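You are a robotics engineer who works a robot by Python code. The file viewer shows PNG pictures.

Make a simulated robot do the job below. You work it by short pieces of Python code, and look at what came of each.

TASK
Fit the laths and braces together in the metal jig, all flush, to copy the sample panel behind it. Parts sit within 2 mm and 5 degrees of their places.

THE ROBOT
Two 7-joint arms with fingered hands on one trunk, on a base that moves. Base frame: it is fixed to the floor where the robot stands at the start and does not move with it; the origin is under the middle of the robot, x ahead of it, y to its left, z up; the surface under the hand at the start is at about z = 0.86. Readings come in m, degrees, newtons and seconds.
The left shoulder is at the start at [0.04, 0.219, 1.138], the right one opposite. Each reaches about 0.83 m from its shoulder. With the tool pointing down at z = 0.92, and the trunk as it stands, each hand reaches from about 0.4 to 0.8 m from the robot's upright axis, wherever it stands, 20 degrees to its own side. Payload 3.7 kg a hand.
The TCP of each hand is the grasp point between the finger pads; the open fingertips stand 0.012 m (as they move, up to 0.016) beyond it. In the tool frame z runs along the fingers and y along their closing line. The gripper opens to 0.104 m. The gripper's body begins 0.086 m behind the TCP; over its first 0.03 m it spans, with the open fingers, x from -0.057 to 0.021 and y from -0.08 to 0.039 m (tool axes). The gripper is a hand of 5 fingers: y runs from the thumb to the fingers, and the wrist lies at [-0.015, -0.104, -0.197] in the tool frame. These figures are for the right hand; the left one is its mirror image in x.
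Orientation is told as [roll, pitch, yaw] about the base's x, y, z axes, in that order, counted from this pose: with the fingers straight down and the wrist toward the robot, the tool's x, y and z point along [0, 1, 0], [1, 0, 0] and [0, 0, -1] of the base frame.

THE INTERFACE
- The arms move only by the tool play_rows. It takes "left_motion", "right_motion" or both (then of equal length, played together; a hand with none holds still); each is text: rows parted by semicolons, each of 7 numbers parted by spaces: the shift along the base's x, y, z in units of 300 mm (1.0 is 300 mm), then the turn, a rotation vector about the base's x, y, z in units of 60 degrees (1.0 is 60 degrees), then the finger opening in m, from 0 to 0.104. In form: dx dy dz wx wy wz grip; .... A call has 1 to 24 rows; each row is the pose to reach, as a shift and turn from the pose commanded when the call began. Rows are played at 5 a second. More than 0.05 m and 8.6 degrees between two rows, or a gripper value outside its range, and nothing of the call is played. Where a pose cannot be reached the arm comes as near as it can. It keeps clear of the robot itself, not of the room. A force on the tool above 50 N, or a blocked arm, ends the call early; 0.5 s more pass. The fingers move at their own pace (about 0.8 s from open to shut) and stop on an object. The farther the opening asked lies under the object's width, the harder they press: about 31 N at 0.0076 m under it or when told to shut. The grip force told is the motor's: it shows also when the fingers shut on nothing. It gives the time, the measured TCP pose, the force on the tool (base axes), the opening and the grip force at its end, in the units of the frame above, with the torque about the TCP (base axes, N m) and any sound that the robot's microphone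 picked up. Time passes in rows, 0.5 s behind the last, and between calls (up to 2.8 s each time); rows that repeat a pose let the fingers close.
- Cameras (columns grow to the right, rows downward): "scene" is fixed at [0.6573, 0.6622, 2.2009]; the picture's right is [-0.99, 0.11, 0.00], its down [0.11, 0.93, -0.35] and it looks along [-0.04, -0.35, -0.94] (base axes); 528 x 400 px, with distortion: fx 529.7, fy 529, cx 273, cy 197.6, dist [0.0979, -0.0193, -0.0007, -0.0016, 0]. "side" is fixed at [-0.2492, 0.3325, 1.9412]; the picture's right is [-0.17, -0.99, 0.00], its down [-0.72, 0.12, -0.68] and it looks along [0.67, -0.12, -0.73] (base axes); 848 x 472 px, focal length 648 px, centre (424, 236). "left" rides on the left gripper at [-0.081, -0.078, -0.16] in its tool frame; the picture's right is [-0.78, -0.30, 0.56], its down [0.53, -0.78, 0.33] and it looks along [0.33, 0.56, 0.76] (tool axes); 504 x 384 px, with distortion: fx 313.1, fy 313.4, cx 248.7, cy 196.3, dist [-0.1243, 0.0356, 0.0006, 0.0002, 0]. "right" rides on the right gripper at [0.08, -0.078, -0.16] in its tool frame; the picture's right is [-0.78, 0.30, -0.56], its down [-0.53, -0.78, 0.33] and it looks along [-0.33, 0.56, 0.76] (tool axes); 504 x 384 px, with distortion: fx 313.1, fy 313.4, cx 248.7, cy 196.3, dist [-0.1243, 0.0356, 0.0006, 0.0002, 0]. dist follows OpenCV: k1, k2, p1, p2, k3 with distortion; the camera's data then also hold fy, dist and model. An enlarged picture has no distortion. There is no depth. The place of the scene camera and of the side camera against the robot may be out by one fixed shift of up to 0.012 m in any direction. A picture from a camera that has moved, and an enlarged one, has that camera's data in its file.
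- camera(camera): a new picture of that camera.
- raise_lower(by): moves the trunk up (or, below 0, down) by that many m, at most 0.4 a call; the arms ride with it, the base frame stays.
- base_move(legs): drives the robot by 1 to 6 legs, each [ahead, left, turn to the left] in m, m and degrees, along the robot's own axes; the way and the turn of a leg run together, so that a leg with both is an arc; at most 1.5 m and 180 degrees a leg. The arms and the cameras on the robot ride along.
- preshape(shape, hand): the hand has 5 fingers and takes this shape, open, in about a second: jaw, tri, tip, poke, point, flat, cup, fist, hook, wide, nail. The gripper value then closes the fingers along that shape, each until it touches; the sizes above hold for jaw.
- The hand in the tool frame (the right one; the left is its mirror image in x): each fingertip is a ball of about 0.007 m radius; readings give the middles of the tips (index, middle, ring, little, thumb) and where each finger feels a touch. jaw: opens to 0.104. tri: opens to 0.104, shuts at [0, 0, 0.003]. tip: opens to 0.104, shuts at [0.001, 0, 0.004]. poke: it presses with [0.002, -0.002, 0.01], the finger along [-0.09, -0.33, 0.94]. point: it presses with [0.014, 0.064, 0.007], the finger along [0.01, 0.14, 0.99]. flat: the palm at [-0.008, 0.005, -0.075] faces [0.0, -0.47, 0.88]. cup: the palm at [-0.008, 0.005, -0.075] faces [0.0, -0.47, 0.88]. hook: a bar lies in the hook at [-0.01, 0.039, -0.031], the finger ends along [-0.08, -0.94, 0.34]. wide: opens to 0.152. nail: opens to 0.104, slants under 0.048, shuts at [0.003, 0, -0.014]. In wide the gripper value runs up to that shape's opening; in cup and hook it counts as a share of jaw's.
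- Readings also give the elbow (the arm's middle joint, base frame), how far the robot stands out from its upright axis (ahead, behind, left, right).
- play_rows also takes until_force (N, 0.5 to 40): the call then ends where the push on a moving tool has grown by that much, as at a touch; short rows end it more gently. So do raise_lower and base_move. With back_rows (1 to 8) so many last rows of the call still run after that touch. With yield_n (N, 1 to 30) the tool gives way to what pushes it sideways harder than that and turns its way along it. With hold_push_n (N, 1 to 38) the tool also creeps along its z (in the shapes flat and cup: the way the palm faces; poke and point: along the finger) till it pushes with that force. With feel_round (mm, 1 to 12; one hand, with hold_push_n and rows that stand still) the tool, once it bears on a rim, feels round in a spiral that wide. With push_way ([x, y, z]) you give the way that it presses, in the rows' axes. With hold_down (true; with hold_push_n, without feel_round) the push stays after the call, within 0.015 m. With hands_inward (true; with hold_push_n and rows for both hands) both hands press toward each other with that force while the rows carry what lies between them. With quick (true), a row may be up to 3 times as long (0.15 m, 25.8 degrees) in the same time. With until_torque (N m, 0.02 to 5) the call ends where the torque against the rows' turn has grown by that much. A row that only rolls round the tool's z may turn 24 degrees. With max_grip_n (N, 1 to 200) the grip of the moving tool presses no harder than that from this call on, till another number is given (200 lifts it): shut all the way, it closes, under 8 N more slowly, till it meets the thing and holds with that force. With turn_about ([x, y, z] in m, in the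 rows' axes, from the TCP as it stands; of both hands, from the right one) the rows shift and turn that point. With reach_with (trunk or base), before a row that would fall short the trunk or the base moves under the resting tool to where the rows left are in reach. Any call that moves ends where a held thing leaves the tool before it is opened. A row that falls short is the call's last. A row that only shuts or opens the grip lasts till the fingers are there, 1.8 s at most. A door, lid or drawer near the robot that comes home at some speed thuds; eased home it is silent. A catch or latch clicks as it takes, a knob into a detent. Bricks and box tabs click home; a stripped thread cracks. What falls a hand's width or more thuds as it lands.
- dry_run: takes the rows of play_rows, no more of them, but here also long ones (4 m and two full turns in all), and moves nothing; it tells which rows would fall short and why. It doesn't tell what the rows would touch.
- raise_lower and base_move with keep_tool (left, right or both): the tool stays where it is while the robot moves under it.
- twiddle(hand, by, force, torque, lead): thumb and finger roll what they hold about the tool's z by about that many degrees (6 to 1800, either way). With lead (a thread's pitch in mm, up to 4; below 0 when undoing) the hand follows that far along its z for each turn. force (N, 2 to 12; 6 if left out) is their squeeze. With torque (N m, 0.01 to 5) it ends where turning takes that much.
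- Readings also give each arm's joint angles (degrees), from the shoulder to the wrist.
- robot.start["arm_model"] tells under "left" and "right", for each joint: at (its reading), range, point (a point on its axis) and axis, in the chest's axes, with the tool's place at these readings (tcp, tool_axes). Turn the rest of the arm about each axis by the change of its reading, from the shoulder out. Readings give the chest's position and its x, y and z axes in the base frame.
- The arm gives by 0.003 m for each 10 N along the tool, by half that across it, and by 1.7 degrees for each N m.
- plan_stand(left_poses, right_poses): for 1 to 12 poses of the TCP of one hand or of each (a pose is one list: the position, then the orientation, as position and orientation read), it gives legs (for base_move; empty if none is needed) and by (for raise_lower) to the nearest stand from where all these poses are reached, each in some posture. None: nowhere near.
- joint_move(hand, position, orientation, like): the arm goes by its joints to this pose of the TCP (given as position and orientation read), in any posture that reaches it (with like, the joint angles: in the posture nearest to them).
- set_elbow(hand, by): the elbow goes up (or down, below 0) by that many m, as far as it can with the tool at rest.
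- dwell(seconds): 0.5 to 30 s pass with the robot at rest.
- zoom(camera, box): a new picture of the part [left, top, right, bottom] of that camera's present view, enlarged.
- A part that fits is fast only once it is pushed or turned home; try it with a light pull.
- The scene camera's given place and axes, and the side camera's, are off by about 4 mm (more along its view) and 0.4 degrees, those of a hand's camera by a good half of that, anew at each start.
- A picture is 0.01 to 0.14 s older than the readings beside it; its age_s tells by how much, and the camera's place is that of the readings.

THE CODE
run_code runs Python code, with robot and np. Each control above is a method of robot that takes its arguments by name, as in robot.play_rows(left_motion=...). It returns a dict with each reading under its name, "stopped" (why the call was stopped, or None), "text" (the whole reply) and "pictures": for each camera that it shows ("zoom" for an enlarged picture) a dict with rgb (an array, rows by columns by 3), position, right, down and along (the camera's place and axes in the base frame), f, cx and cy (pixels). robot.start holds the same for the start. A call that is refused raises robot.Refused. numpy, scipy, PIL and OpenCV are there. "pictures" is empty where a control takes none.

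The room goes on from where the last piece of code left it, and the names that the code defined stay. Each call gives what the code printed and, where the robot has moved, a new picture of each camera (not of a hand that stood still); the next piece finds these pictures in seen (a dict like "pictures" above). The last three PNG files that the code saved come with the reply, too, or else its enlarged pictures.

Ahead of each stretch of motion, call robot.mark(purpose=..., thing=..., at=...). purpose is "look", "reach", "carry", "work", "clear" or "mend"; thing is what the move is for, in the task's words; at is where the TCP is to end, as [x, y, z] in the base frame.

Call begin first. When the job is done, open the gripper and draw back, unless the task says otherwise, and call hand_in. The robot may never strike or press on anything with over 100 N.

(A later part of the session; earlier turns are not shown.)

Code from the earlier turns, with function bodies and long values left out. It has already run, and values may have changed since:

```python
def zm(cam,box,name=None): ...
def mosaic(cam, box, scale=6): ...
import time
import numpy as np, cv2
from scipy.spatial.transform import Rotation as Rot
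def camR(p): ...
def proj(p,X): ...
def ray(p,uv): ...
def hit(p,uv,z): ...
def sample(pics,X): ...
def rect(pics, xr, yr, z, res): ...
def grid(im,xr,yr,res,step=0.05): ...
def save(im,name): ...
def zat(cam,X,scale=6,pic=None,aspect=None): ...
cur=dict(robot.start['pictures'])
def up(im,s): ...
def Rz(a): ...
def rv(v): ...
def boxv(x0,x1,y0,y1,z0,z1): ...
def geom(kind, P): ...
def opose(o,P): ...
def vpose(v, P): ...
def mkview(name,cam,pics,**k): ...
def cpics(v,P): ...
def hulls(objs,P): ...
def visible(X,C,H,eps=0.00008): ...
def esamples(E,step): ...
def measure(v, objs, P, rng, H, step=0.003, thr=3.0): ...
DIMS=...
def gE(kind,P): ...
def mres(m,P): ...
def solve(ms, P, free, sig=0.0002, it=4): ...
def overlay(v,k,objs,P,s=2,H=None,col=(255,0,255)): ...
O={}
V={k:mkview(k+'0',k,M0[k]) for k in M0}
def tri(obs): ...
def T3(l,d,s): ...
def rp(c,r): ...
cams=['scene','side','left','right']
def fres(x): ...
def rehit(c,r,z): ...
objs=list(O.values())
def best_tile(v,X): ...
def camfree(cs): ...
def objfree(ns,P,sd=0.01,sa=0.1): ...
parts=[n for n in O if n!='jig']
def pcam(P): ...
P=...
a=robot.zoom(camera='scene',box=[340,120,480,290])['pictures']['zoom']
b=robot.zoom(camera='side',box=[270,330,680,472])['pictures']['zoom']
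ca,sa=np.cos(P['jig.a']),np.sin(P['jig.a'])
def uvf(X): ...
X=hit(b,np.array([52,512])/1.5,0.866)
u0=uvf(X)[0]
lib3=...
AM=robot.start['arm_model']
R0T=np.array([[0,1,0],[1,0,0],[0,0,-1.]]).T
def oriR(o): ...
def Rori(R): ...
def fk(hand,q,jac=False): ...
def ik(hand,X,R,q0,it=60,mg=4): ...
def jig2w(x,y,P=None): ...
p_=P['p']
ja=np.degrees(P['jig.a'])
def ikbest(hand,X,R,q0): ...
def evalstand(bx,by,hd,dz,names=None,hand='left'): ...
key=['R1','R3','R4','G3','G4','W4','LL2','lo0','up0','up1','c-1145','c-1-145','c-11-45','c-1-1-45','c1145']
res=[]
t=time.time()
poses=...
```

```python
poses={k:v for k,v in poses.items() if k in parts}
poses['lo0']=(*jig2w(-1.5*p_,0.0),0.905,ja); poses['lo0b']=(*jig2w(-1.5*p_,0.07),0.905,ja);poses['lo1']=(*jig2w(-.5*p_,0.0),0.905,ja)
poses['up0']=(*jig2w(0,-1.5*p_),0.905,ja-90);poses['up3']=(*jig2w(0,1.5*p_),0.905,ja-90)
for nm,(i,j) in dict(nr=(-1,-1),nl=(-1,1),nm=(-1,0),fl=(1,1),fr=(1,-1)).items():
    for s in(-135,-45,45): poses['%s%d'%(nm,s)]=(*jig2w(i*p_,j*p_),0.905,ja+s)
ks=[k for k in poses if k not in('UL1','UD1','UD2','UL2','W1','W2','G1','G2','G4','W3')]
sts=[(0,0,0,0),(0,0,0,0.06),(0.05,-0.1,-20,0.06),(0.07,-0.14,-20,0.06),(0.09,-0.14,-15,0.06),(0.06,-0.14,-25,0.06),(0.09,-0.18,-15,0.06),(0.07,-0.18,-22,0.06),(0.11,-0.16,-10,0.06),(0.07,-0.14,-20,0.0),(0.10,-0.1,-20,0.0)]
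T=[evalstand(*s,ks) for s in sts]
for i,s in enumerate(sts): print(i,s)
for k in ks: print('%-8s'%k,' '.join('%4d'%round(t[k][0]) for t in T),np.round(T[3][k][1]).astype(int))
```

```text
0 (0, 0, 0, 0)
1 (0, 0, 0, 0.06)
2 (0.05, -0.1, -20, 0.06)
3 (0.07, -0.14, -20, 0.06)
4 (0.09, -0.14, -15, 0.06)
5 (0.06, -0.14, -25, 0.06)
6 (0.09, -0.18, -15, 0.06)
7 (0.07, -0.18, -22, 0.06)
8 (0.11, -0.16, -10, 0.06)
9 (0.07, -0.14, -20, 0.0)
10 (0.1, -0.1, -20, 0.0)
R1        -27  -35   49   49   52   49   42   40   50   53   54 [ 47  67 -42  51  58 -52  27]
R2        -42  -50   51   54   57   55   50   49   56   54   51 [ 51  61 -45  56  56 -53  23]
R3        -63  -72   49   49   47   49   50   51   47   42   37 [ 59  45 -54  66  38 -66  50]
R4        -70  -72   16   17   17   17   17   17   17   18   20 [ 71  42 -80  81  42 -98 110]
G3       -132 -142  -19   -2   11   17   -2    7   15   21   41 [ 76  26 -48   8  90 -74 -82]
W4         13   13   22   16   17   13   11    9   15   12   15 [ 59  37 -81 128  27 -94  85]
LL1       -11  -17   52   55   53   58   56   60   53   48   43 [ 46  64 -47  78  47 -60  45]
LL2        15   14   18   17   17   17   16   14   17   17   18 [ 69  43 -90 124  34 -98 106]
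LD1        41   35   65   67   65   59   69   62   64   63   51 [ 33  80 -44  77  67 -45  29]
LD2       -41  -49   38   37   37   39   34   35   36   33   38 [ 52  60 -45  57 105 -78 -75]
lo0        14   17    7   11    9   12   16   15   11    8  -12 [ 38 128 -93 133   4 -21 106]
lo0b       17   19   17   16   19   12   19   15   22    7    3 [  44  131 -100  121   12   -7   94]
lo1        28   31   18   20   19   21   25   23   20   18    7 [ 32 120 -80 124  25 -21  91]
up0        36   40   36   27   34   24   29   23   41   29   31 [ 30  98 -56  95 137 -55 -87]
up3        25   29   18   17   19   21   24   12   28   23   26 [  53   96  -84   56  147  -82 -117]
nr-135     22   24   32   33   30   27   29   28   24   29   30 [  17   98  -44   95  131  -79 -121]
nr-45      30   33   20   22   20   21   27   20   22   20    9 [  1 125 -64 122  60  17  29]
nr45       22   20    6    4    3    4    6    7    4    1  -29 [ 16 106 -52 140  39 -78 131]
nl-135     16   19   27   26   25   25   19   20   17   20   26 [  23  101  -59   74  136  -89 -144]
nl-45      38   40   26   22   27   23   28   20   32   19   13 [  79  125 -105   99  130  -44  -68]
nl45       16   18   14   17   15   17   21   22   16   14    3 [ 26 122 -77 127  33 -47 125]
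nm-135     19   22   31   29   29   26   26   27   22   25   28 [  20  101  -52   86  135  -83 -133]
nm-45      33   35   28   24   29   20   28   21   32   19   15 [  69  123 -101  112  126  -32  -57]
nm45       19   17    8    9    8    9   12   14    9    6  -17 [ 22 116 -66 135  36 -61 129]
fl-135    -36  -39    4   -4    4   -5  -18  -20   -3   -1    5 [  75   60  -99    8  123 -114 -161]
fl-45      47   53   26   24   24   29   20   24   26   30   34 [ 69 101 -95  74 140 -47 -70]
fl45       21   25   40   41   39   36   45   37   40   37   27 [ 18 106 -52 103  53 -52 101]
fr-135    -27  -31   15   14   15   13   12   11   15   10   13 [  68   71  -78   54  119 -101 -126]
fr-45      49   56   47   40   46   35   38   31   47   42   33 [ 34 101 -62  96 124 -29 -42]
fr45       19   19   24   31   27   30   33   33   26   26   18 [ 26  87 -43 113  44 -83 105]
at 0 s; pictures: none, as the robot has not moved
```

```python
zs=robot.zoom(camera='scene',box=[150,10,290,140])['pictures']['zoom']; zd=robot.zoom(camera='side',box=[490,95,650,280])['pictures']['zoom']
def cp(p,c): return cpics(mkview('tmp',c,p),P)[0]
zs,zd=cp(zs,'scene'),cp(zd,'side')
SM={}
for nm,s_,d_ in [('board TL',(84,114),(404,31)),('board TR',(366,15),(590,200)),('lath TL',(111,115),(397,46)),('lath TR',(343,33),(544,190)),('lath BL',(188,342),(294,262)),('lath BR',(393,264),(422,410)),('base FL',(176,370),(265,270)),('base FR',(421,281),(417,445))]:
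    X,e=tri([(zs,s_),(zd,d_)]); SM[nm]=X; print(nm,np.round(X,3),e)
print('low bench',hit(cur['scene'],np.array([398,78.]),0),hit(cur['scene'],np.array([400,55.]),0.3),hit(cur['scene'],np.array([400,55.]),0.15),'cup',hit(cur['right'],np.array([100,335.]),0.03))
def rowtext(P0,R0,path):
    rows=[]
    for X,R,g in path:
        d=(np.array(X)-P0)/0.3; w=np.degrees(Rot.from_matrix(R@R0.T).as_rotvec())/60
        rows.append(' '.join('%.5f'%v for v in [*d,*w,g]))
    return '; '.join(rows)
def dry_seq(st,names):
    bx,by,hd,dz=st; P0=np.array(robot.start['left_position']);R0=oriR(robot.start['left_orientation']); path=[]
    for n in names:
        x,y,z,ps=poses[n]
        X=Rz(-np.radians(hd))@np.array([x-bx,y-by,z-dz]); R=oriR([0,0,ps-hd])
        path+=[(X+[0,0,0.04],R,0.02),(X,R,0.02),(X+[0,0,0.04],R,0.02)]
    return robot.dry_run(left_motion=rowtext(P0,R0,path))['text']
for st in [(0.09,-0.14,-15,0.0),(0.09,-0.14,-15,0.04)]:
    print(st)
    for seq in [['LL1','lo1','LD1','lo0'],['LD2','lo0b','LL2','lo1'],['UD1','up3','UD2','up0'],['G3','nm-45','R4','fr45'],['W4','nl-45','W2','nr-135'],['R3','nl45','W1','fl45'],['R1','nr-45','G4','nl-135']]:
        print(seq,dry_seq(st,seq))
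```

```text
board TL [ 0.83  -0.153  1.113] [np.float64(0.8), np.float64(0.8)]
board TR [ 0.603 -0.224  1.113] [np.float64(0.5), np.float64(0.5)]
lath TL [ 0.808 -0.142  1.118] [np.float64(4.2), np.float64(4.2)]
lath TR [ 0.623 -0.2    1.114] [np.float64(6.3), np.float64(6.3)]
lath BL [ 0.784 -0.066  0.902] [np.float64(2.1), np.float64(2.1)]
lath BR [ 0.596 -0.125  0.9  ] [np.float64(1.0), np.float64(1.0)]
base FL [ 0.797 -0.046  0.885] [np.float64(0.4), np.float64(0.4)]
base FR [ 0.572 -0.115  0.884] [np.float64(1.6), np.float64(1.6)]
low bench [-0.0982 -0.6896  0.    ] [-0.024 -0.614  0.3  ] [-0.0778 -0.7147  0.15  ] cup [ 0.4393 -0.2535  0.03  ]
(0.09, -0.14, -15, 0.0)
['LL1', 'lo1', 'LD1', 'lo0'] every row is in reach
left fingertips at the last pose, as now bent (base frame): [[0.279, 0.497, 0.943], [0.273, 0.514, 0.942], [0.268, 0.53, 0.946], [0.26, 0.543, 0.965], [0.168, 0.46, 0.944]]
['LD2', 'lo0b', 'LL2', 'lo1'] left hand would fall short: row 7, 8, 9, 10 (row 7: joint 4 at its end (1 is at the shoulder); short by 0.361 m and 0.0 degrees; another posture of the arm reaches the last pose; with reach_with the robot looks for a place from which the rows are in reach)
left fingertips at the last pose, as now bent (base frame): [[0.339, 0.522, 0.943], [0.334, 0.538, 0.942], [0.329, 0.554, 0.946], [0.32, 0.567, 0.965], [0.229, 0.484, 0.944]]
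['UD1', 'up3', 'UD2', 'up0'] every row is in reach
left fingertips at the last pose, as now bent (base frame): [[0.366, 0.371, 0.943], [0.382, 0.376, 0.942], [0.398, 0.382, 0.946], [0.411, 0.39, 0.965], [0.328, 0.482, 0.944]]
['G3', 'nm-45', 'R4', 'fr45'] every row is in reach
left fingertips at the last pose, as now bent (base frame): [[0.427, 0.532, 0.943], [0.412, 0.54, 0.942], [0.396, 0.548, 0.946], [0.381, 0.551, 0.965], [0.375, 0.427, 0.944]]
['W4', 'nl-45', 'W2', 'nr-135'] left hand would fall short: row 4, 5, 6, 7 (row 4: joint 4 at its end (1 is at the shoulder); short by 0.448 m and 16.0 degrees; another posture of the arm reaches the last pose; with reach_with the robot looks for a place from which the rows are in reach)
left fingertips at the last pose, as now bent (base frame): [[0.249, 0.382, 0.943], [0.264, 0.374, 0.942], [0.279, 0.367, 0.946], [0.294, 0.364, 0.965], [0.3, 0.487, 0.944]]
['R3', 'nl45', 'W1', 'fl45'] every row is in reach
left fingertips at the last pose, as now bent (base frame): [[0.378, 0.654, 0.943], [0.363, 0.661, 0.942], [0.348, 0.669, 0.946], [0.333, 0.672, 0.965], [0.327, 0.548, 0.944]]
['R1', 'nr-45', 'G4', 'nl-135'] every row is in reach
left fingertips at the last pose, as now bent (base frame): [[0.2, 0.503, 0.943], [0.216, 0.496, 0.942], [0.231, 0.488, 0.946], [0.246, 0.485, 0.965], [0.252, 0.608, 0.944]]
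(0.09, -0.14, -15, 0.04)
['LL1', 'lo1', 'LD1', 'lo0'] every row is in reach
left fingertips at the last pose, as now bent (base frame): [[0.279, 0.497, 0.903], [0.273, 0.514, 0.902], [0.268, 0.53, 0.906], [0.26, 0.543, 0.925], [0.168, 0.46, 0.904]]
['LD2', 'lo0b', 'LL2', 'lo1'] left hand would fall short: row 7, 8, 9, 10 (row 7: joint 2, 4 at its end (1 is at the shoulder); short by 0.359 m and 0.0 degrees; another posture of the arm reaches the last pose; with reach_with the robot looks for a place from which the rows are in reach)
left fingertips at the last pose, as now bent (base frame): [[0.339, 0.522, 0.903], [0.334, 0.538, 0.902], [0.329, 0.554, 0.906], [0.32, 0.567, 0.925], [0.229, 0.484, 0.904]]
['UD1', 'up3', 'UD2', 'up0'] every row is in reach
left fingertips at the last pose, as now bent (base frame): [[0.366, 0.371, 0.903], [0.382, 0.376, 0.902], [0.398, 0.382, 0.906], [0.411, 0.39, 0.925], [0.328, 0.482, 0.904]]
['G3', 'nm-45', 'R4', 'fr45'] every row is in reach
left fingertips at the last pose, as now bent (base frame): [[0.427, 0.532, 0.903], [0.412, 0.54, 0.902], [0.396, 0.548, 0.906], [0.381, 0.551, 0.925], [0.375, 0.427, 0.904]]
['W4', 'nl-45', 'W2', 'nr-135'] left hand would fall short: row 4, 5, 6, 7 (row 4: joint 4 at its end (1 is at the shoulder); short by 0.439 m and 16.0 degrees; another posture of the arm reaches the last pose; with reach_with the robot looks for a place from which the rows are in reach)
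left fingertips at the last pose, as now bent (base frame): [[0.249, 0.382, 0.903], [0.264, 0.374, 0.902], [0.279, 0.367, 0.906], [0.294, 0.364, 0.925], [0.3, 0.487, 0.904]]
['R3', 'nl45', 'W1', 'fl45'] every row is in reach
left fingertips at the last pose, as now bent (base frame): [[0.378, 0.654, 0.903], [0.363, 0.661, 0.902], [0.348, 0.669, 0.906], [0.333, 0.672, 0.925], [0.327, 0.548, 0.904]]
['R1', 'nr-45', 'G4', 'nl-135'] every row is in reach
left fingertips at the last pose, as now bent (base frame): [[0.2, 0.503, 0.903], [0.216, 0.496, 0.902], [0.231, 0.488, 0.906], [0.246, 0.485, 0.925], [0.252, 0.608, 0.904]]
at 0 s; pictures: scene, side, 083_zoom.png, 084_zoom.png
```

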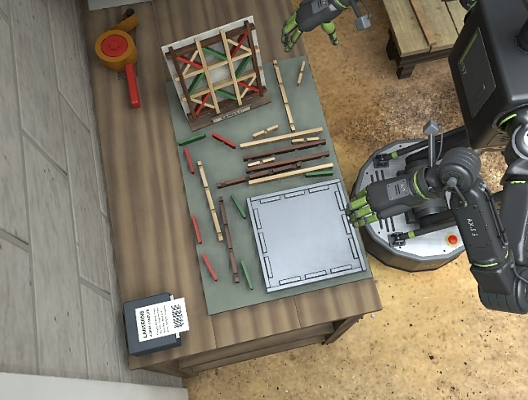

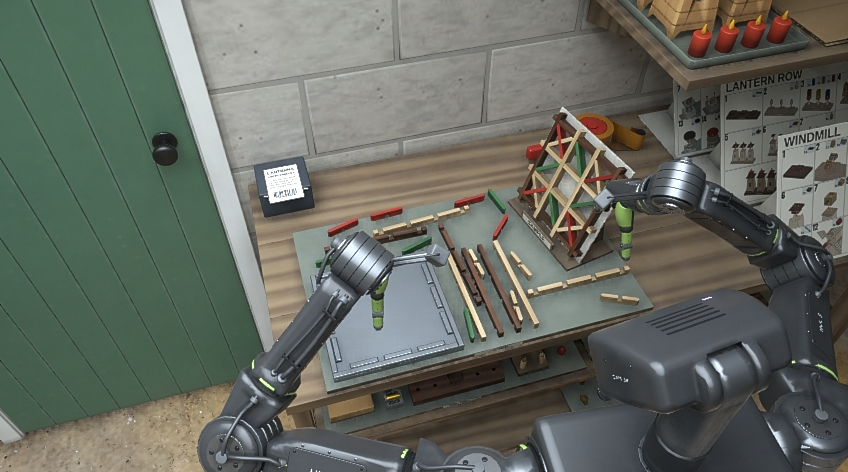

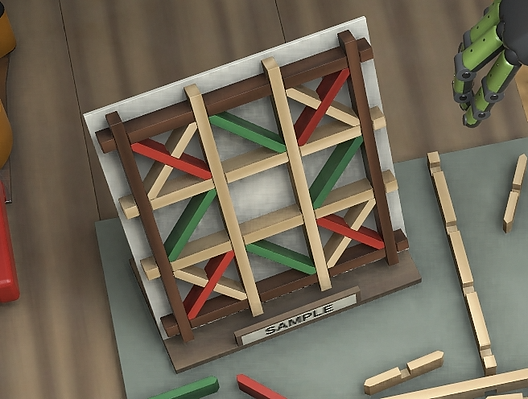

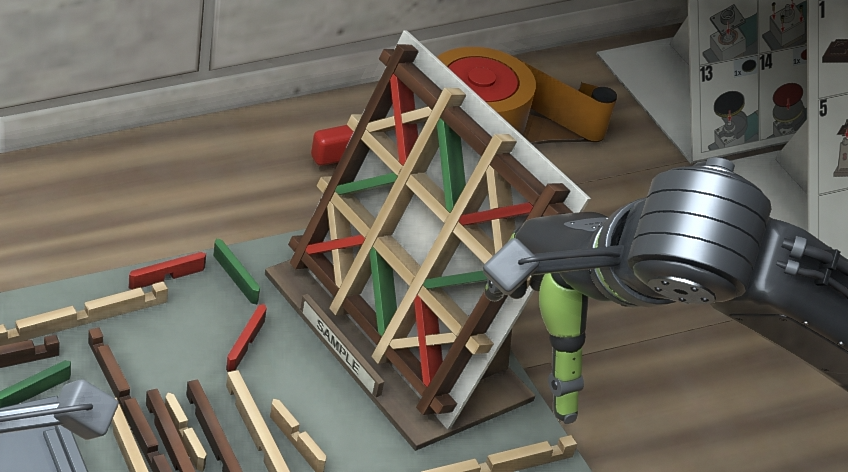

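```python
ks=['R3','R4','G3','W4','LL2','lo0','lo0b','lo1','up3','nr-135','nr-45','nl-135','nl-45','nl45','nm-45','fl45','fr45']
poses['ml45']=(*jig2w(0,p_),0.905,ja+45);poses['mr45']=(*jig2w(0,-p_),0.905,ja+45);ks+=['ml45','mr45']
sts=[(0.10,-0.17,-13,0.0),(0.10,-0.17,-13,0.04),(0.10,-0.2,-13,0.0),(0.11,-0.2,-10,0.0),(0.08,-0.17,-16,0.0),(0.09,-0.2,-15,0.0),(0.12,-0.2,-7,0.0),(0.10,-0.23,-13,0.0)]
T=[evalstand(*s,ks) for s in sts]
for i,s in enumerate(sts): print(i,s)
for k in ks: print('%-8s'%k,' '.join('%4d'%round(t[k][0]) for t in T),np.round(T[3][k][1]).astype(int))
for st in [sts[0],sts[3],sts[6]]:
    print(st)
    for seq in [['LL1','lo1','LD1','lo0b'],['LD1','lo0','LD1','LL2','LD1','lo1'],['UD1','up3','UD2','up0'],['G3','nm-45','R4','fr45','G4','mr45'],['W4','W1','nl-45','W2','nr-135'],['R3','nl45','W1','fl45'],['R1','nr-45','G4','nl-135']]:
        print(seq,dry_seq(st,seq).split('\n')[0])
```

```text
0 (0.1, -0.17, -13, 0.0)
1 (0.1, -0.17, -13, 0.04)
2 (0.1, -0.2, -13, 0.0)
3 (0.11, -0.2, -10, 0.0)
4 (0.08, -0.17, -16, 0.0)
5 (0.09, -0.2, -15, 0.0)
6 (0.12, -0.2, -7, 0.0)
7 (0.1, -0.23, -13, 0.0)
R3         42   46   43   43   43   44   43   45 [ 65  43 -56  71  42 -72  44]
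R4         18   17   18   18   18   18   19   18 [ 87  41 -95  89  54 -97 111]
G3         26   21   22   22    8   17   21   14 [ 78  27 -53  24  92 -80 -73]
W4          9   11    5    6   10    5    6    2 [ 79  37 -92 138  41 -92  92]
LL2        14   16   11   11   15   11   12    8 [ 88  43 -99 133  46 -95 108]
lo0        10   12   11   13   11   10   15   11 [ 31 134 -77 129  53  -8  59]
lo0b       10   17   11   12   10   11   12   13 [ 15 135 -78 116  57  13  57]
lo1        20   21   20   23   21   18   24   15 [ 32 124 -67 120  74 -18  40]
up3        23   26   13   12   21   13   12    4 [  46   84  -45   44  121 -103 -112]
nr-135     22   26   21   15   23   22   12   19 [  27   91  -34   92  123 -100 -116]
nr-45      22   23   26   26   24   25   26   26 [ 57 118 -78 118 124 -37 -46]
nl-135     17   18   14    5   16   13    2    9 [  10   92  -22   67  119 -110 -141]
nl-45      25   28   27   30   24   26   32   29 [ 75 117 -91  92 132 -58 -69]
nl45       16   17   20   20   18   19   20   20 [ 37 124 -70 124  52 -46  95]
nm-45      25   28   26   28   24   24   31   27 [ 67 119 -86 106 129 -47 -59]
fl45       40   41   42   44   41   40   44   41 [ 28 101 -45 100  59 -61  80]
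fr45       24   29   31   27   27   32   25   34 [ 40  84 -44 113  48 -88  90]
ml45       27   28   30   31   29   29   31   29 [ 30 114 -57 113  58 -52  90]
mr45       14   16   17   17   17   18   17   20 [ 28  99 -41 127  51 -81 102]
(0.1, -0.17, -13, 0.0)
['LL1', 'lo1', 'LD1', 'lo0b'] every row is in reach
['LD1', 'lo0', 'LD1', 'LL2', 'LD1', 'lo1'] every row is in reach
['UD1', 'up3', 'UD2', 'up0'] every row is in reach
['G3', 'nm-45', 'R4', 'fr45', 'G4', 'mr45'] every row is in reach
['W4', 'W1', 'nl-45', 'W2', 'nr-135'] every row is in reach
['R3', 'nl45', 'W1', 'fl45'] every row is in reach
['R1', 'nr-45', 'G4', 'nl-135'] every row is in reach
(0.11, -0.2, -10, 0.0)
['LL1', 'lo1', 'LD1', 'lo0b'] every row is in reach
['LD1', 'lo0', 'LD1', 'LL2', 'LD1', 'lo1'] every row is in reach
['UD1', 'up3', 'UD2', 'up0'] every row is in reach
['G3', 'nm-45', 'R4', 'fr45', 'G4', 'mr45'] every row is in reach
['W4', 'W1', 'nl-45', 'W2', 'nr-135'] every row is in reach
['R3', 'nl45', 'W1', 'fl45'] every row is in reach
['R1', 'nr-45', 'G4', 'nl-135'] every row is in reach
(0.12, -0.2, -7, 0.0)
['LL1', 'lo1', 'LD1', 'lo0b'] every row is in reach
['LD1', 'lo0', 'LD1', 'LL2', 'LD1', 'lo1'] every row is in reach
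['UD1', 'up3', 'UD2', 'up0'] every row is in reach
['G3', 'nm-45', 'R4', 'fr45', 'G4', 'mr45'] every row is in reach
['W4', 'W1', 'nl-45', 'W2', 'nr-135'] every row is in reach
['R3', 'nl45', 'W1', 'fl45'] every row is in reach
['R1', 'nr-45', 'G4', 'nl-135'] left hand would fall short: row 10 (row 10: joint 6 at its end (1 is at the shoulder); short by 0.017 m and 3.0 degrees; another posture of the arm reaches the last pose; with reach_with the robot looks for a place from which the rows are in reach)
at 0 s; pictures: scene, side
```

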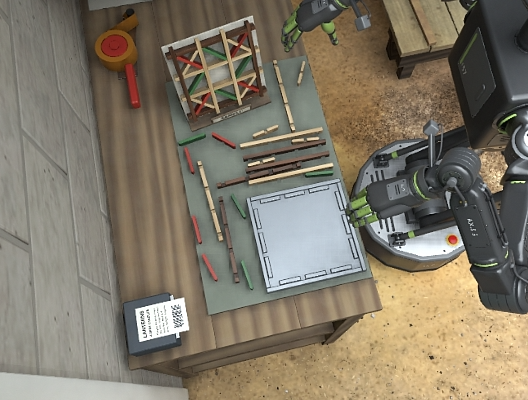

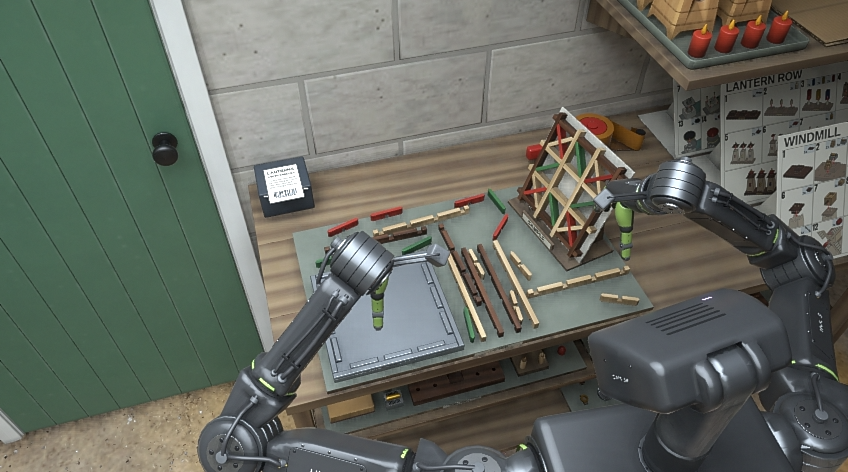

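```python
sd_=cur['side']
for nm,uv in [('card base L',(672,152)),('card base',(720,165)),('windmill base L',(772,200)),('windmill base',(848,265))]: print(nm,np.round(hit(sd_,np.array(uv,float),0.866),3))
for z in (1.0,1.1,1.2,1.3,1.4): print(z,'shelf corner',np.round(hit(sd_,np.array([685,82.]),z),3),'shelf at wall',np.round(hit(sd_,np.array([592,2.]),z),3),'windmill top',np.round(hit(sd_,np.array([778,137.]),z),3))
print('wall foot',np.round(hit(sd_,np.array([450,148.]),0.866),3))
a=robot.zoom(camera='right',box=[300,0,504,384])['pictures']['zoom']; save(up(a['rgb'],2),'a.png')
b=robot.zoom(camera='side',box=[560,0,848,280])['pictures']['zoom']; save(up(b['rgb'],1.5),'b.png')
```

```text
card base L [ 0.919 -0.516  0.866]
card base [ 0.851 -0.613  0.866]
windmill base L [ 0.712 -0.675  0.866]
windmill base [ 0.496 -0.73   0.866]
1.0 shelf corner [ 1.029 -0.56   1.   ] shelf at wall [ 1.468 -0.47   1.   ] windmill top [ 0.783 -0.674  1.   ]
1.1 shelf corner [ 0.893 -0.465  1.1  ] shelf at wall [ 1.286 -0.385  1.1  ] windmill top [ 0.673 -0.567  1.1  ]
1.2 shelf corner [ 0.757 -0.37   1.2  ] shelf at wall [ 1.103 -0.3    1.2  ] windmill top [ 0.564 -0.46   1.2  ]
1.3 shelf corner [ 0.621 -0.276  1.3  ] shelf at wall [ 0.921 -0.214  1.3  ] windmill top [ 0.454 -0.353  1.3  ]
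1.4 shelf corner [ 0.486 -0.181  1.4  ] shelf at wall [ 0.738 -0.129  1.4  ] windmill top [ 0.344 -0.246  1.4  ]
wall foot [1.032 0.045 0.866]
at 0 s; pictures: a.png, b.png
```

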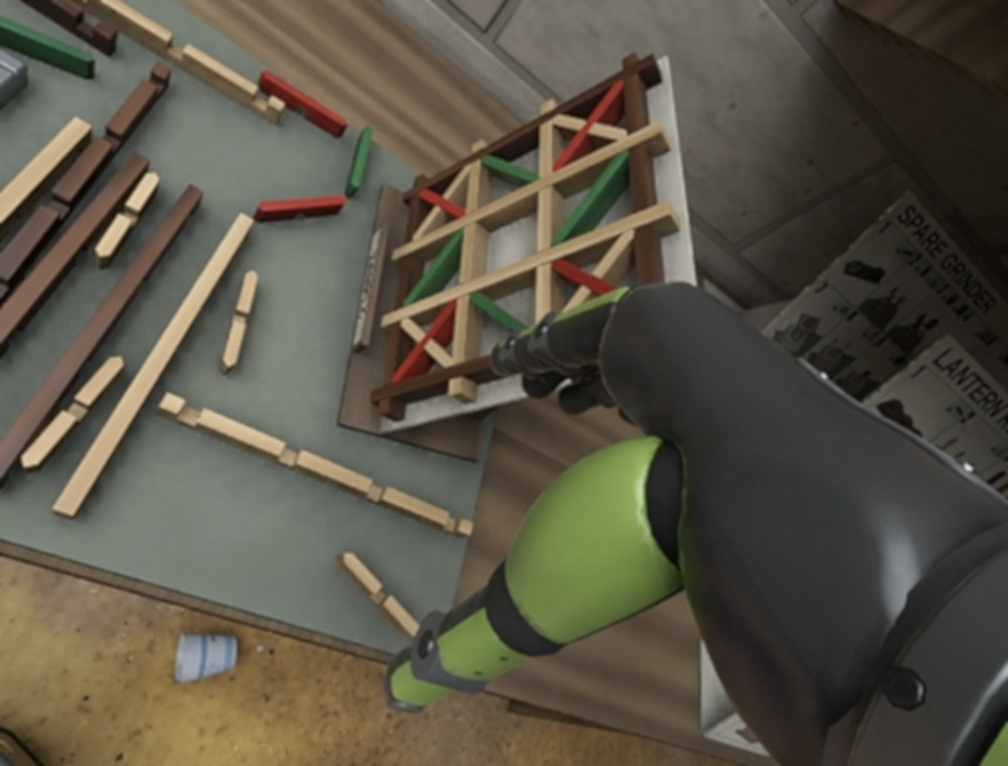

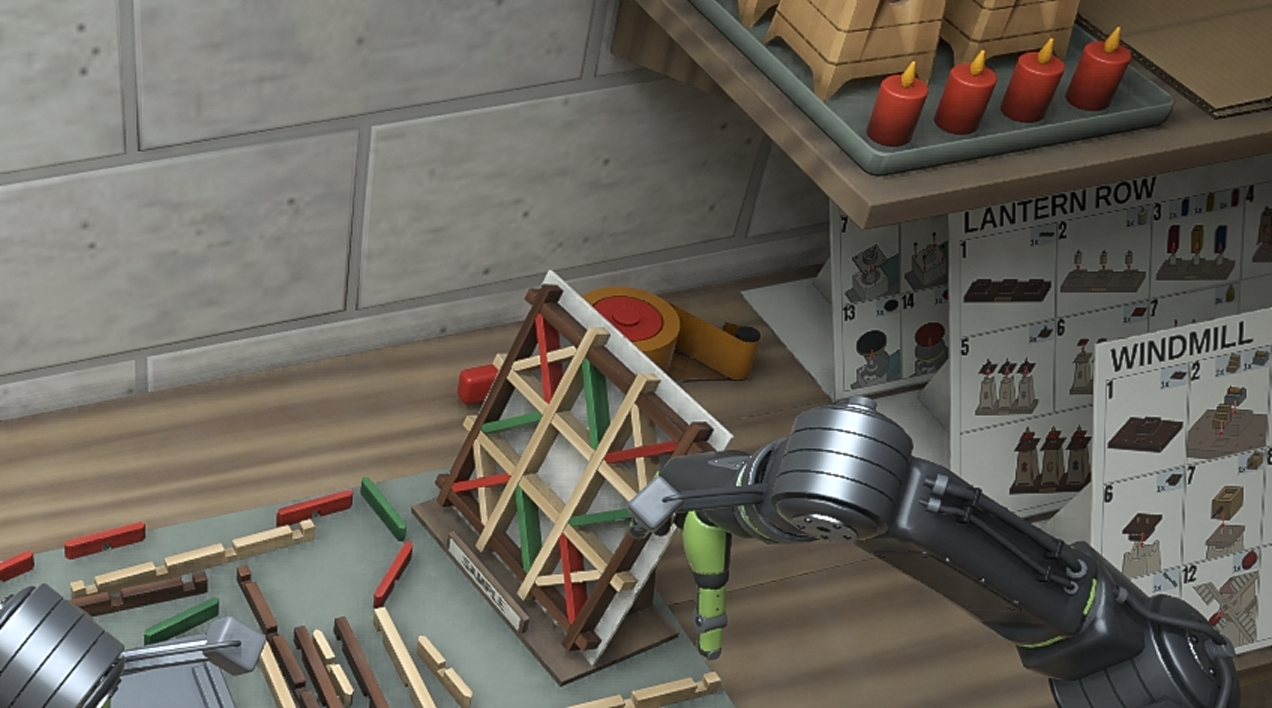

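```python
for uv in [(702,735),(700,640),(760,755),(735,712)]: print(uv,np.round(hit(a,np.array(uv)/2,0.866),3))
for uv in [(1272,648),(1125,680),(1095,555),(1020,525),(1075,490),(835,398),(742,291)]: print(uv,np.round(hit(b,np.array(uv)/1.5,0.866),3))
print('lantern top-left',tri([(a,np.array((945,335))/2),(b,np.array((950,213))/1.5)]))
c=robot.zoom(camera='right',box=[320,270,470,384])['pictures']['zoom']; save(up(c['rgb'],2),'a.png')
d=robot.zoom(camera='side',box=[680,100,848,330])['pictures']['zoom']; save(up(d['rgb'],1.5),'b.png')
```

```text
(702, 735) [ 0.497 -0.558  0.866]
(700, 640) [ 0.579 -0.544  0.866]
(760, 755) [ 0.505 -0.647  0.866]
(735, 712) [ 0.532 -0.604  0.866]
(1272, 648) [ 0.519 -0.746  0.866]
(1125, 680) [ 0.507 -0.6    0.866]
(1095, 555) [ 0.649 -0.654  0.866]
(1020, 525) [ 0.697 -0.606  0.866]
(1075, 490) [ 0.732 -0.682  0.866]
(835, 398) [ 0.898 -0.514  0.866]
(742, 291) [ 1.083 -0.492  0.866]
lantern top-left (array([ 0.8415, -0.5173,  1.1225]), [np.float64(0.6), np.float64(0.6)])
at 0 s; pictures: a.png, b.png
```

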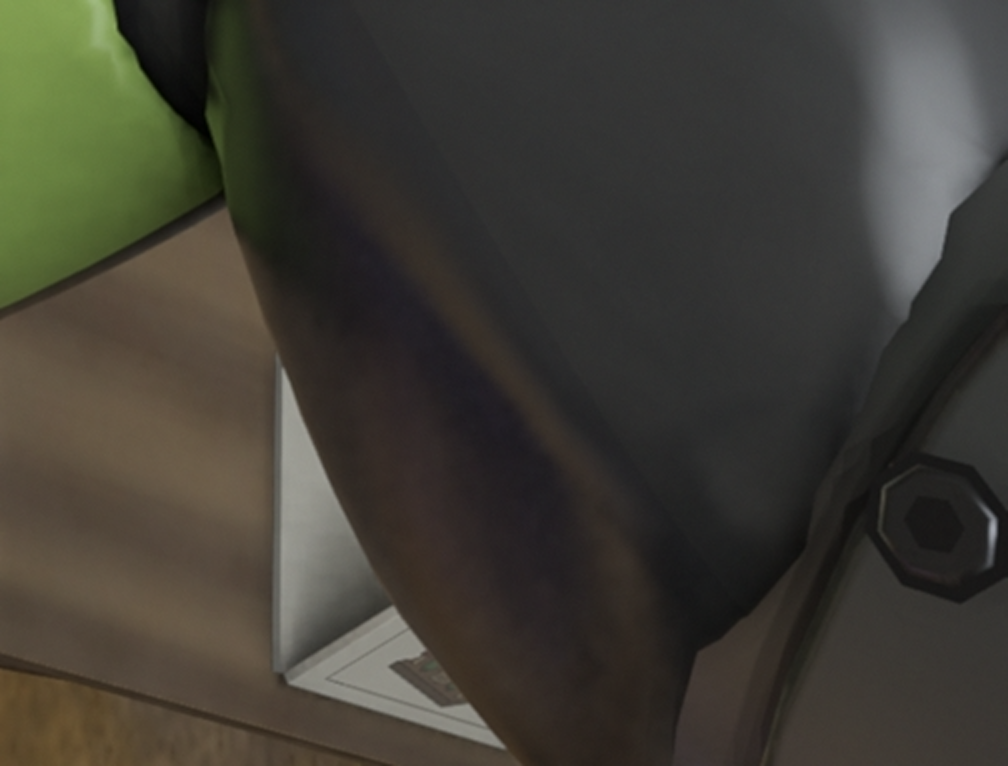

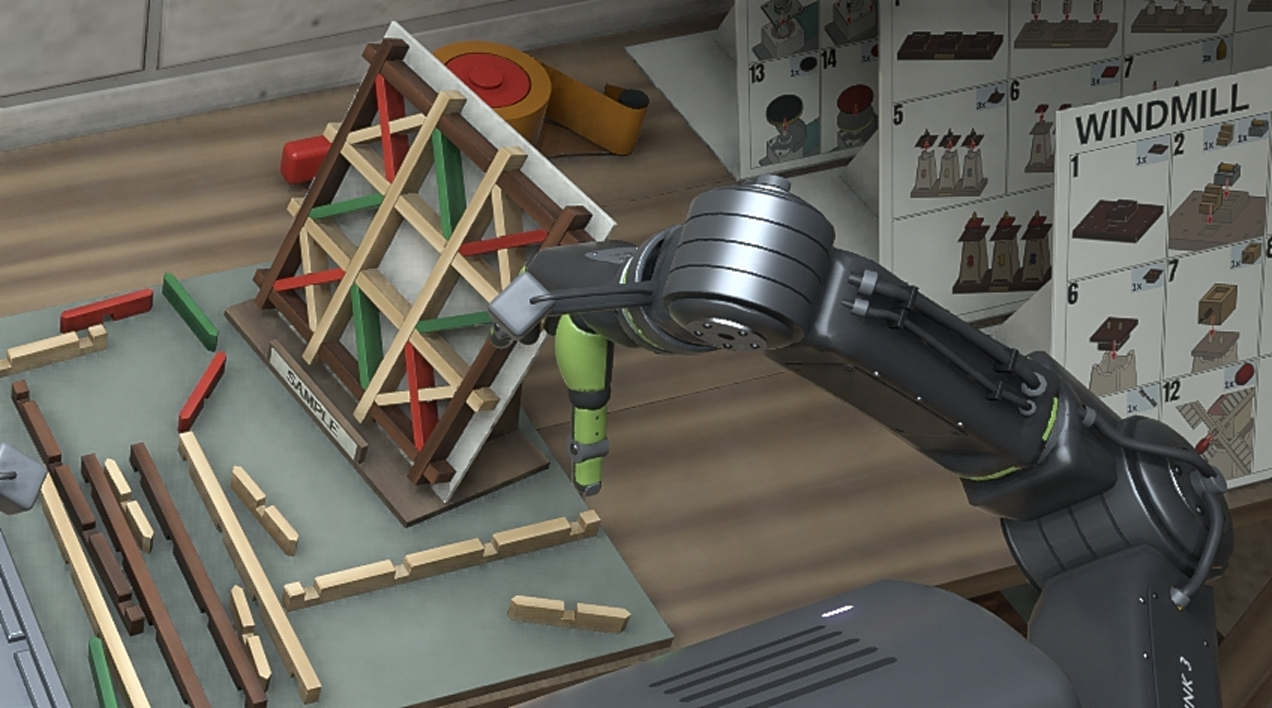

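```python
lib4='''
LAST=[robot.start]; LOG=[]
def st(): return LAST[0]
def tcp(hand='left'): return np.array(st()[hand+'_position']),oriR(st()[hand+'_orientation'])
def note(r,show=True):
    LAST[0]=r; LOG.append({k:v for k,v in r.items() if k!='pictures'})
    if show:
        print('t',r.get('time_s'),'stop',r['stopped'],'pos',r['left_position'],r['left_orientation'],'F',r['left_wrist_force'],'w',r['left_width'],'grip',r['left_finger_force'],'q',r['left_joint angles'],'chest',r['chest position'])
        for l in r['text'].split('\\n'):
            if any(k in l.lower() for k in('sound','touch','short','mean','heard','click','thud','note','left the')): print('   |',l)
    return r
def rowtext(P0,R0,path):
    rows=[]
    for X,R,g in path:
        d=(np.array(X)-P0)/0.3; w=np.degrees(Rot.from_matrix(R@R0.T).as_rotvec())/60
        rows.append(' '.join('%.5f'%v for v in [*d,*w,g]))
    return '; '.join(rows)
def sstep(t): t=np.clip(t,0,1); return t*t*(3-2*t)
def arc(X0,R0,g0,X1,R1,g1,v0=0.0,v1=0.0,a=0.03,b=0.03,bow=(0,0),turn=None,gw=(0.2,0.8),step=0.042,deg=7.8):
    X0=np.array(X0,float);X1=np.array(X1,float); ez=np.array([0,0,1.])
    A=X0+ez*v0;D=X1+ez*v1; top=max(A[2]+a,D[2]+b) if (a>0 and b>0) else None
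    B=A+ez*a;C=D+ez*b
    t=np.linspace(0,1,200)[:,None]; h=sstep(t)
    mid=(1-t)**3*A+3*(1-t)**2*t*B+3*(1-t)*t*t*C+t**3*D+4*h*(1-h)*np.array([*bow,0])
    pts=np.vstack([X0+(A-X0)*t[::10],mid,D+(X1-D)*t[9::10]]); hp=np.concatenate([np.zeros(20),h[:,0],np.ones(20)])
    if turn: hp=np.clip((hp-turn[0])/(turn[1]-turn[0]),0,1)
    w=Rot.from_matrix(R1@R0.T).as_rotvec()
    s=np.concatenate([[0],np.cumsum(np.maximum(np.linalg.norm(np.diff(pts,axis=0),axis=1)/step,np.abs(np.diff(hp))*np.degrees(np.linalg.norm(w))/deg)+1e-9)])
    for N in range(2,60):
        v=np.minimum(1,np.minimum((np.arange(N)+1)*0.28,(N-np.arange(N))*0.22))
        if v.sum()>=s[-1]: break
    ss=np.cumsum(v)/v.sum()*s[-1]; path=[]
    for x in ss:
        X=np.array([np.interp(x,s,pts[:,i]) for i in range(3)]); f=np.interp(x,s,hp)
        path.append((X,rv(w*f)@R0,g0+(g1-g0)*float(np.clip((x/s[-1]-gw[0])/(gw[1]-gw[0]),0,1))))
    return path
def play(path,hand='left',check=True,**k):
    P0,R0=tcp(hand)
    if check:
        t=robot.dry_run(**{hand+'_motion':rowtext(P0,R0,path[:24])})['text']
        if not t.startswith('every row'): raise RuntimeError(t)
    while path:
        part,path=path[:24],path[24:]
        r=note(robot.play_rows(**{hand+'_motion':rowtext(P0,R0,part)},**k))
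        if r['stopped']: break
        P0,R0=part[-1][:2]
    return r
def line(X0,R0,X1,R1,g,fr):
    w=Rot.from_matrix(R1@R0.T).as_rotvec()
    return [(np.array(X0)+(np.array(X1)-X0)*f,rv(w*f)@R0,g) for f in fr]
def mark(p,thing,at): robot.mark(purpose=p,thing=thing,at=[round(float(v),4) for v in at])
'''
open('lib4.py','w').write(lib4); exec(lib4)
X0,R0=tcp('right'); X1=X0+[-0.10,-0.06,-0.04]
mark('clear','idle right hand, away from the sample panel before driving',X1)
r=play(arc(X0,R0,0.104,X1,R0,0.104,a=0,b=0),'right'); print(r['right_position'],r['right_elbow'])
mark('reach','light lath at the back of the mat',[0.549,0.052,1.125])
r=note(robot.preshape(shape='tri',hand='left')); print(r['left_fingertips'])
```

```text
t 2.2 stop None pos [0.3908, 0.308, 1.1245] [-0.1, 0.1, 0.0] F [0.1, 0.2, -0.5] w 0.1036 grip 0.1 q [78.5, 68.0, -33.1, 123.6, 81.8, -107.5, 45.8] chest [0.0014, -0.0002, 1.1371]
[0.3741, -0.1947, 1.0637] [0.2223, -0.4798, 1.1523]
t 3.1 stop None pos [0.3907, 0.308, 1.1245] [-0.1, 0.1, 0.0] F [-0.6, -0.3, -0.5] w 0.1021 grip 0.0 q [78.5, 68.0, -33.1, 123.6, 81.8, -107.5, 45.8] chest [0.0013, -0.0002, 1.1371]
[[-0.0083, 0.0582, 0.0025], [0.0092, 0.0594, 0.0035], [0.0254, -0.0086, -0.0493], [0.036, -0.0101, -0.0543], [-0.0002, -0.0587, 0.0024]]
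at 3 s; pictures: scene, right, side
```

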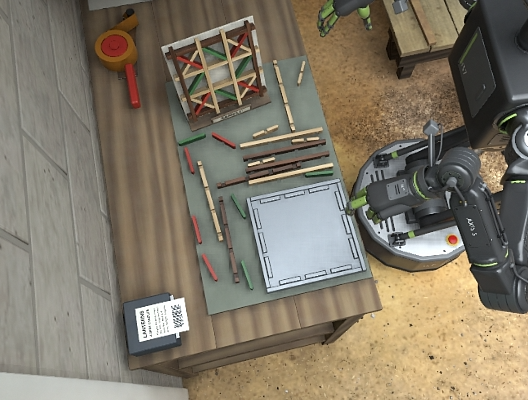

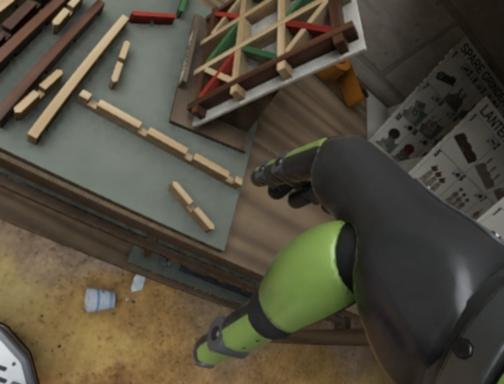

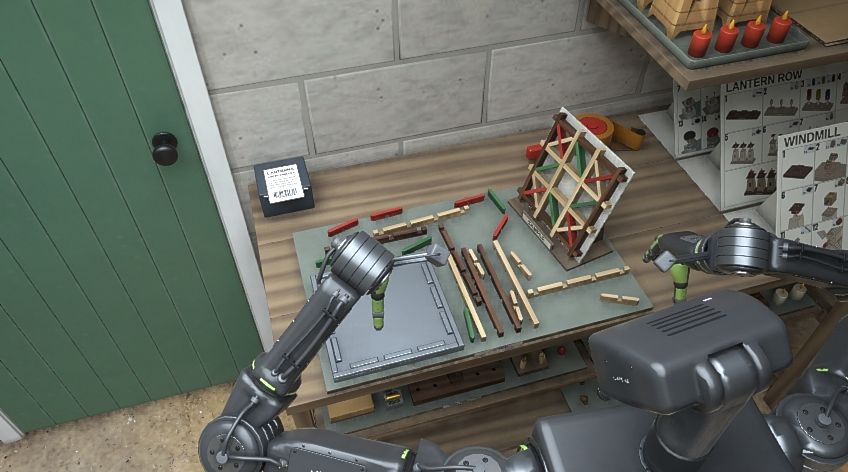

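```python
V['right1']=mkview('right1','right',mosaic('right',[0,0,280,260],4))
print(V['right1']['t0'],seen['right']['position'],st()['right_position'],st()['right_orientation'])
mark('reach','light lath at the back of the mat (drive within reach)',[0.549,0.052,1.125])
r=note(robot.base_move(legs=[[0.1155,-0.148,-13]])); print(r['text'])
```

```text
[ 0.2954 -0.1125  1.2237] [ 0.2954 -0.1125  1.2237] [0.374, -0.1947, 1.0637] [0.0, 0.0, 0.0]
t 5.2 stop None pos [0.5504, 0.0552, 1.1234] [-0.1, 0.1, -13.1] F [-1.4, 0.2, 0.2] w 0.1021 grip 0.0 q [78.5, 68.0, -33.1, 123.6, 81.9, -107.6, 45.8] chest [0.1003, -0.1563, 1.1374]
time_s: 5.2
left_position: [0.5504, 0.0552, 1.1234]
left_orientation: [-0.1, 0.1, -13.1]
left_wrist_force: [-1.4, 0.2, 0.2]
left_ft_torque: [0.01, 0.05, 0.0]
left_width: 0.1021
left_finger_force: 0.0
left_shape: tri
left_fingertips: [[-0.0083, 0.0582, 0.0025], [0.0092, 0.0594, 0.0035], [0.0252, -0.0072, -0.055], [0.0358, -0.0078, -0.0613], [0.0003, -0.0599, 0.0015]]
left_joint angles: [78.5, 68.0, -33.1, 123.6, 81.9, -107.6, 45.8]
left_elbow: [0.3777, 0.3024, 1.1279]
right_position: [0.4197, -0.4296, 1.063]
right_orientation: [-0.1, 0.1, -13.0]
right_wrist_force: [-0.2, -0.2, 0.2]
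right_ft_torque: [0.01, -0.03, 0.0]
right_width: 0.1038
right_finger_force: 0.1
right_shape: jaw
right_fingertips: [[0.0064, 0.0578, 0.0028], [-0.0109, 0.0587, 0.0042], [-0.0278, 0.0589, 0.0006], [-0.0425, 0.0567, -0.0185], [0.0, -0.0589, 0.0015]]
right_joint angles: [91.5, 57.6, -59.5, 137.3, 77.3, -102.9, 73.3]
right_elbow: [0.2086, -0.6715, 1.1546]
trunk travel left (down, up): [-0.375, 0.097]
robot x, y, heading: [0.1012, -0.1614, -13.2]
stands out: [0.467, 0.36, 0.586, 0.548]
chest position: [0.1003, -0.1563, 1.1374]
chest axes: [[0.9741, -0.2262, -0.0013], [0.2262, 0.9741, -0.0001], [0.0013, -0.0002, 1.0]]
at 5 s; pictures: scene, right, left, side, 136_zoom.png, 137_zoom.png, 138_zoom.png
```

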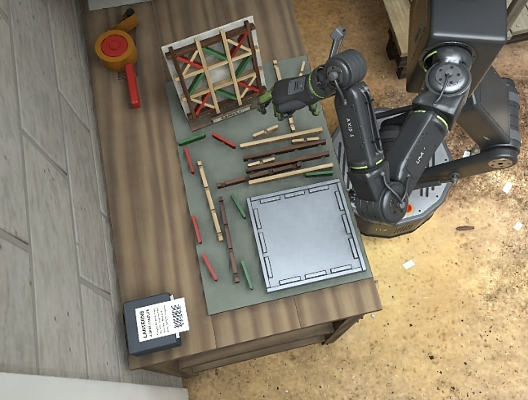

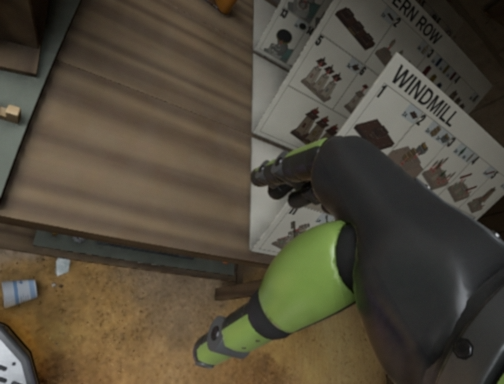

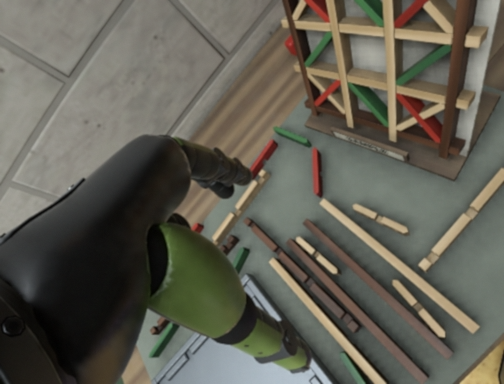

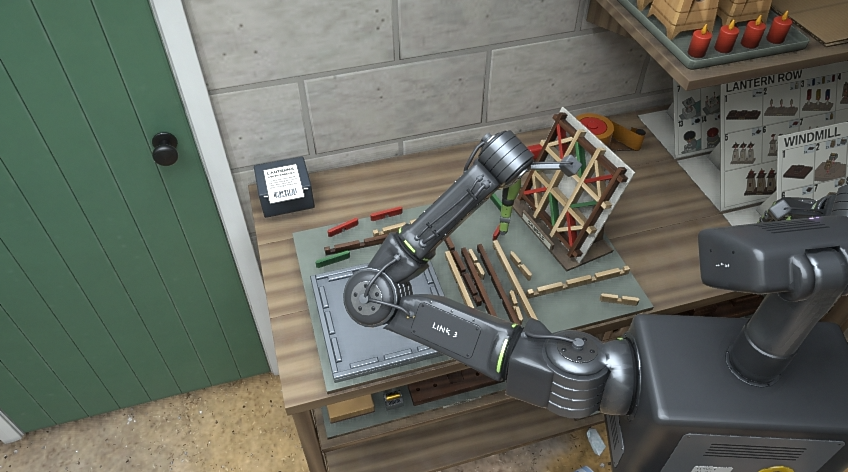

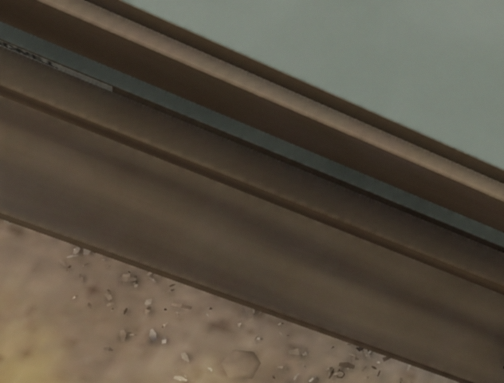

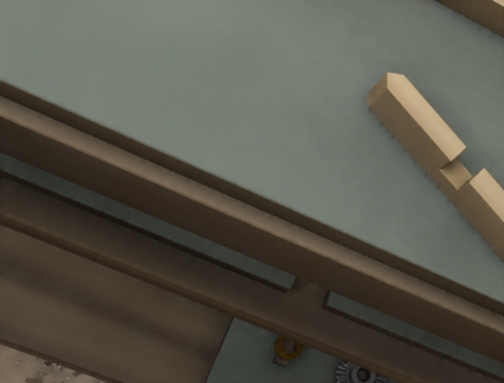

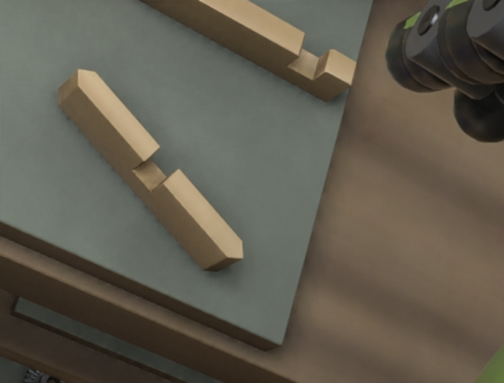

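```python
lib5='''
_measure=measure
def mres(m,P):
    E=gE(m['o']['kind'],P); Ro,to=opose(m['o'],P); R,C=vpose(m['v'],P); ei,tt=m['ei'],m['tt'][:,None]
    X=(E[ei,0]*(1-tt)+E[ei,1]*tt)@Ro.T+to; c=(X-C)@R.T; d=np.linalg.norm(c,axis=1)
    if 'd0' not in m: m['d0']=d
    return (c*m['n']).sum(1)/d*m['d0']
def addview(name,cam,pics,**k):
    v=mkview(name,cam,pics,**k); V[name]=v
    if cam in('left','right'):
        v['tcp'],v['Rt']=tcp(cam); v['piv']=v['tcp']
        for i in range(3): P[name+'.t%d'%i]=0.;P[name+'.r%d'%i]=0.
    return v
def viewfree(vs,st_=0.0003,sr=0.06):
    f={}
    for v in vs:
        if v['name']+'.t0' in P:
            for i in range(3): f[v['name']+'.t%d'%i]=(0,st_); f[v['name']+'.r%d'%i]=(0,np.radians(sr))
    return f
def pview(v): 
    n=v['name']
    if n+'.t0' in P: print(n,np.round([P[n+'.t%d'%i]*1000 for i in range(3)],2),np.round([P[n+'.r%d'%i]*57.3 for i in range(3)],3))
def stat(ms,P):
    r=np.concatenate([mres(m,P) for m in ms]); return len(r),round(float(np.median(np.abs(r)))*1000,3)
'''
open('lib5.py','w').write(lib5); exec(lib5)
cur.update(seen)
V={v['name']:v for v in V.values()}
for n in('left0','right0','right1'):
    for i in range(3): P[n+'.t%d'%i]=0.;P[n+'.r%d'%i]=0.
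V['left0']['piv']=np.array(robot.start['left_position']);V['right0']['piv']=np.array(robot.start['right_position']);V['right1']['piv']=np.array([0.374,-0.1947,1.0637])
addview('left1','left',mosaic('left',[200,120,504,384],4))
for n in('right1','left1'):
    for rng,sig in[(0.003,0.0012),(0.0015,0.0006),(0.0007,0.0003)]:
        H=hulls(objs,P); ms=measure(V[n],objs,P,rng,H); P,sd=solve(ms,P,viewfree([V[n]],0.003,0.3),sig)
    print(stat(ms,P)); pview(V[n])
for rng,sig in [(0.0005,0.0002),(0.0004,0.00015)]:
    H=hulls(objs,P)
    ms=[m for v in V.values() for m in measure(v,objs,P,rng,H)]
    fr={**camfree(cams),**viewfree(V.values()),**objfree(list(O),P),'z0':(P['z0'],0.02),**{d:(P[d],0.002) for d in DIMS['lu']+DIMS['bu']+DIMS['jig']}}
    P,sd=solve(ms,P,fr,sig,it=6); print(stat(ms,P))
def pdims(): print({d:round(float(P[d])*1000,2) for d in DIMS['lu']+DIMS['bu']+DIMS['jig']+['z0']})
pdims(); pcam(P); [pview(v) for v in V.values()]
print({k:round(sd[k]*1000,2) for k in['z0','L','jig.x','jig.y','left.t0','left.t1','left.t2']})
for n in O: print(n,np.round([P[n+'.x'],P[n+'.y']],4),round(np.degrees(P[n+'.a']),2))
save(up(robot.zoom(camera='left',box=[270,0,504,180])['pictures']['zoom']['rgb'],2),'a.png')
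```

```text
(1504, 0.063)
right1 [ 1.22 -1.33 -0.41] [-0.007 -0.01  -0.032]
(1601, 0.155)
left1 [-1.16  2.21 -1.38] [ 0.145 -0.194 -0.011]
(16626, 0.065)
(16708, 0.063)
{'L': 230.74, 'w': 9.92, 'h': 17.3, 'p': 65.73, 'nw': 10.85, 'c': 0.39, 'nd': 9.04, 'bL': 77.36, 'bw': 7.81, 'bh': 17.23, 'bnw': 8.8, 'bnd': 8.98, 'bt': 3.76, 'ji': 116.03, 'jo': 127.26, 'jh': 5.89, 'jc': 1.42, 'ki': 104.07, 'kl': 54.75, 'kc': 1.97, 'kh': 5.91, 'jt': 12.08, 'z0': 875.67}
scene [ 2.11 -1.49  7.67] [-0.102 -0.04   0.082]
side [-1.8  -0.08 -2.56] [-0.006 -0.102 -0.185]
left [ 0.03 -0.28  1.26] [ 0.034 -0.256 -0.137]
right [ 0.75  1.27 -1.34] [ 0.083 -0.116 -0.038]
left0 [ 0.17 -0.07 -0.31] [-0.045 -0.069 -0.017]
right0 [-0.16  0.63  0.3 ] [0.025 0.005 0.02 ]
right1 [ 0.1  -0.67 -0.26] [-0.028 -0.011 -0.025]
left1 [-0.11  0.11  0.27] [0.055 0.08  0.003]
{'z0': np.float64(1.21), 'L': np.float64(0.34), 'jig.x': np.float64(1.07), 'jig.y': np.float64(1.07), 'left.t0': np.float64(0.98), 'left.t1': np.float64(0.94), 'left.t2': np.float64(1.01)}
R1 [0.7772 0.3409] 112.56
R2 [0.8032 0.2387] 100.05
R3 [0.8113 0.0415] 101.17
R4 [ 0.7153 -0.0085] 142.56
G1 [0.6859 0.371 ] 103.65
G2 [0.6921 0.1865] 113.08
G3 [ 0.8    -0.0208] 15.73
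G4 [0.4684 0.1197] -0.98
W1 [0.6191 0.0695] 9.77
W2 [0.4929 0.017 ] 0.05
W3 [ 0.598  -0.0222] 18.12
W4 [ 0.4758 -0.1965] 70.66
LL1 [0.7639 0.163 ] 100.48
LL2 [ 0.5344 -0.1298] 96.67
LD1 [0.7239 0.272 ] 96.1
LD2 [0.6289 0.1055] 9.17
UL1 [0.5439 0.1121] 6.62
UD1 [0.5483 0.0755] 6.64
UD2 [0.5525 0.0389] 6.61
UL2 [0.5567 0.0024] 6.63
jig [0.5294 0.2809] 6.62
at 5 s; pictures: a.png
```

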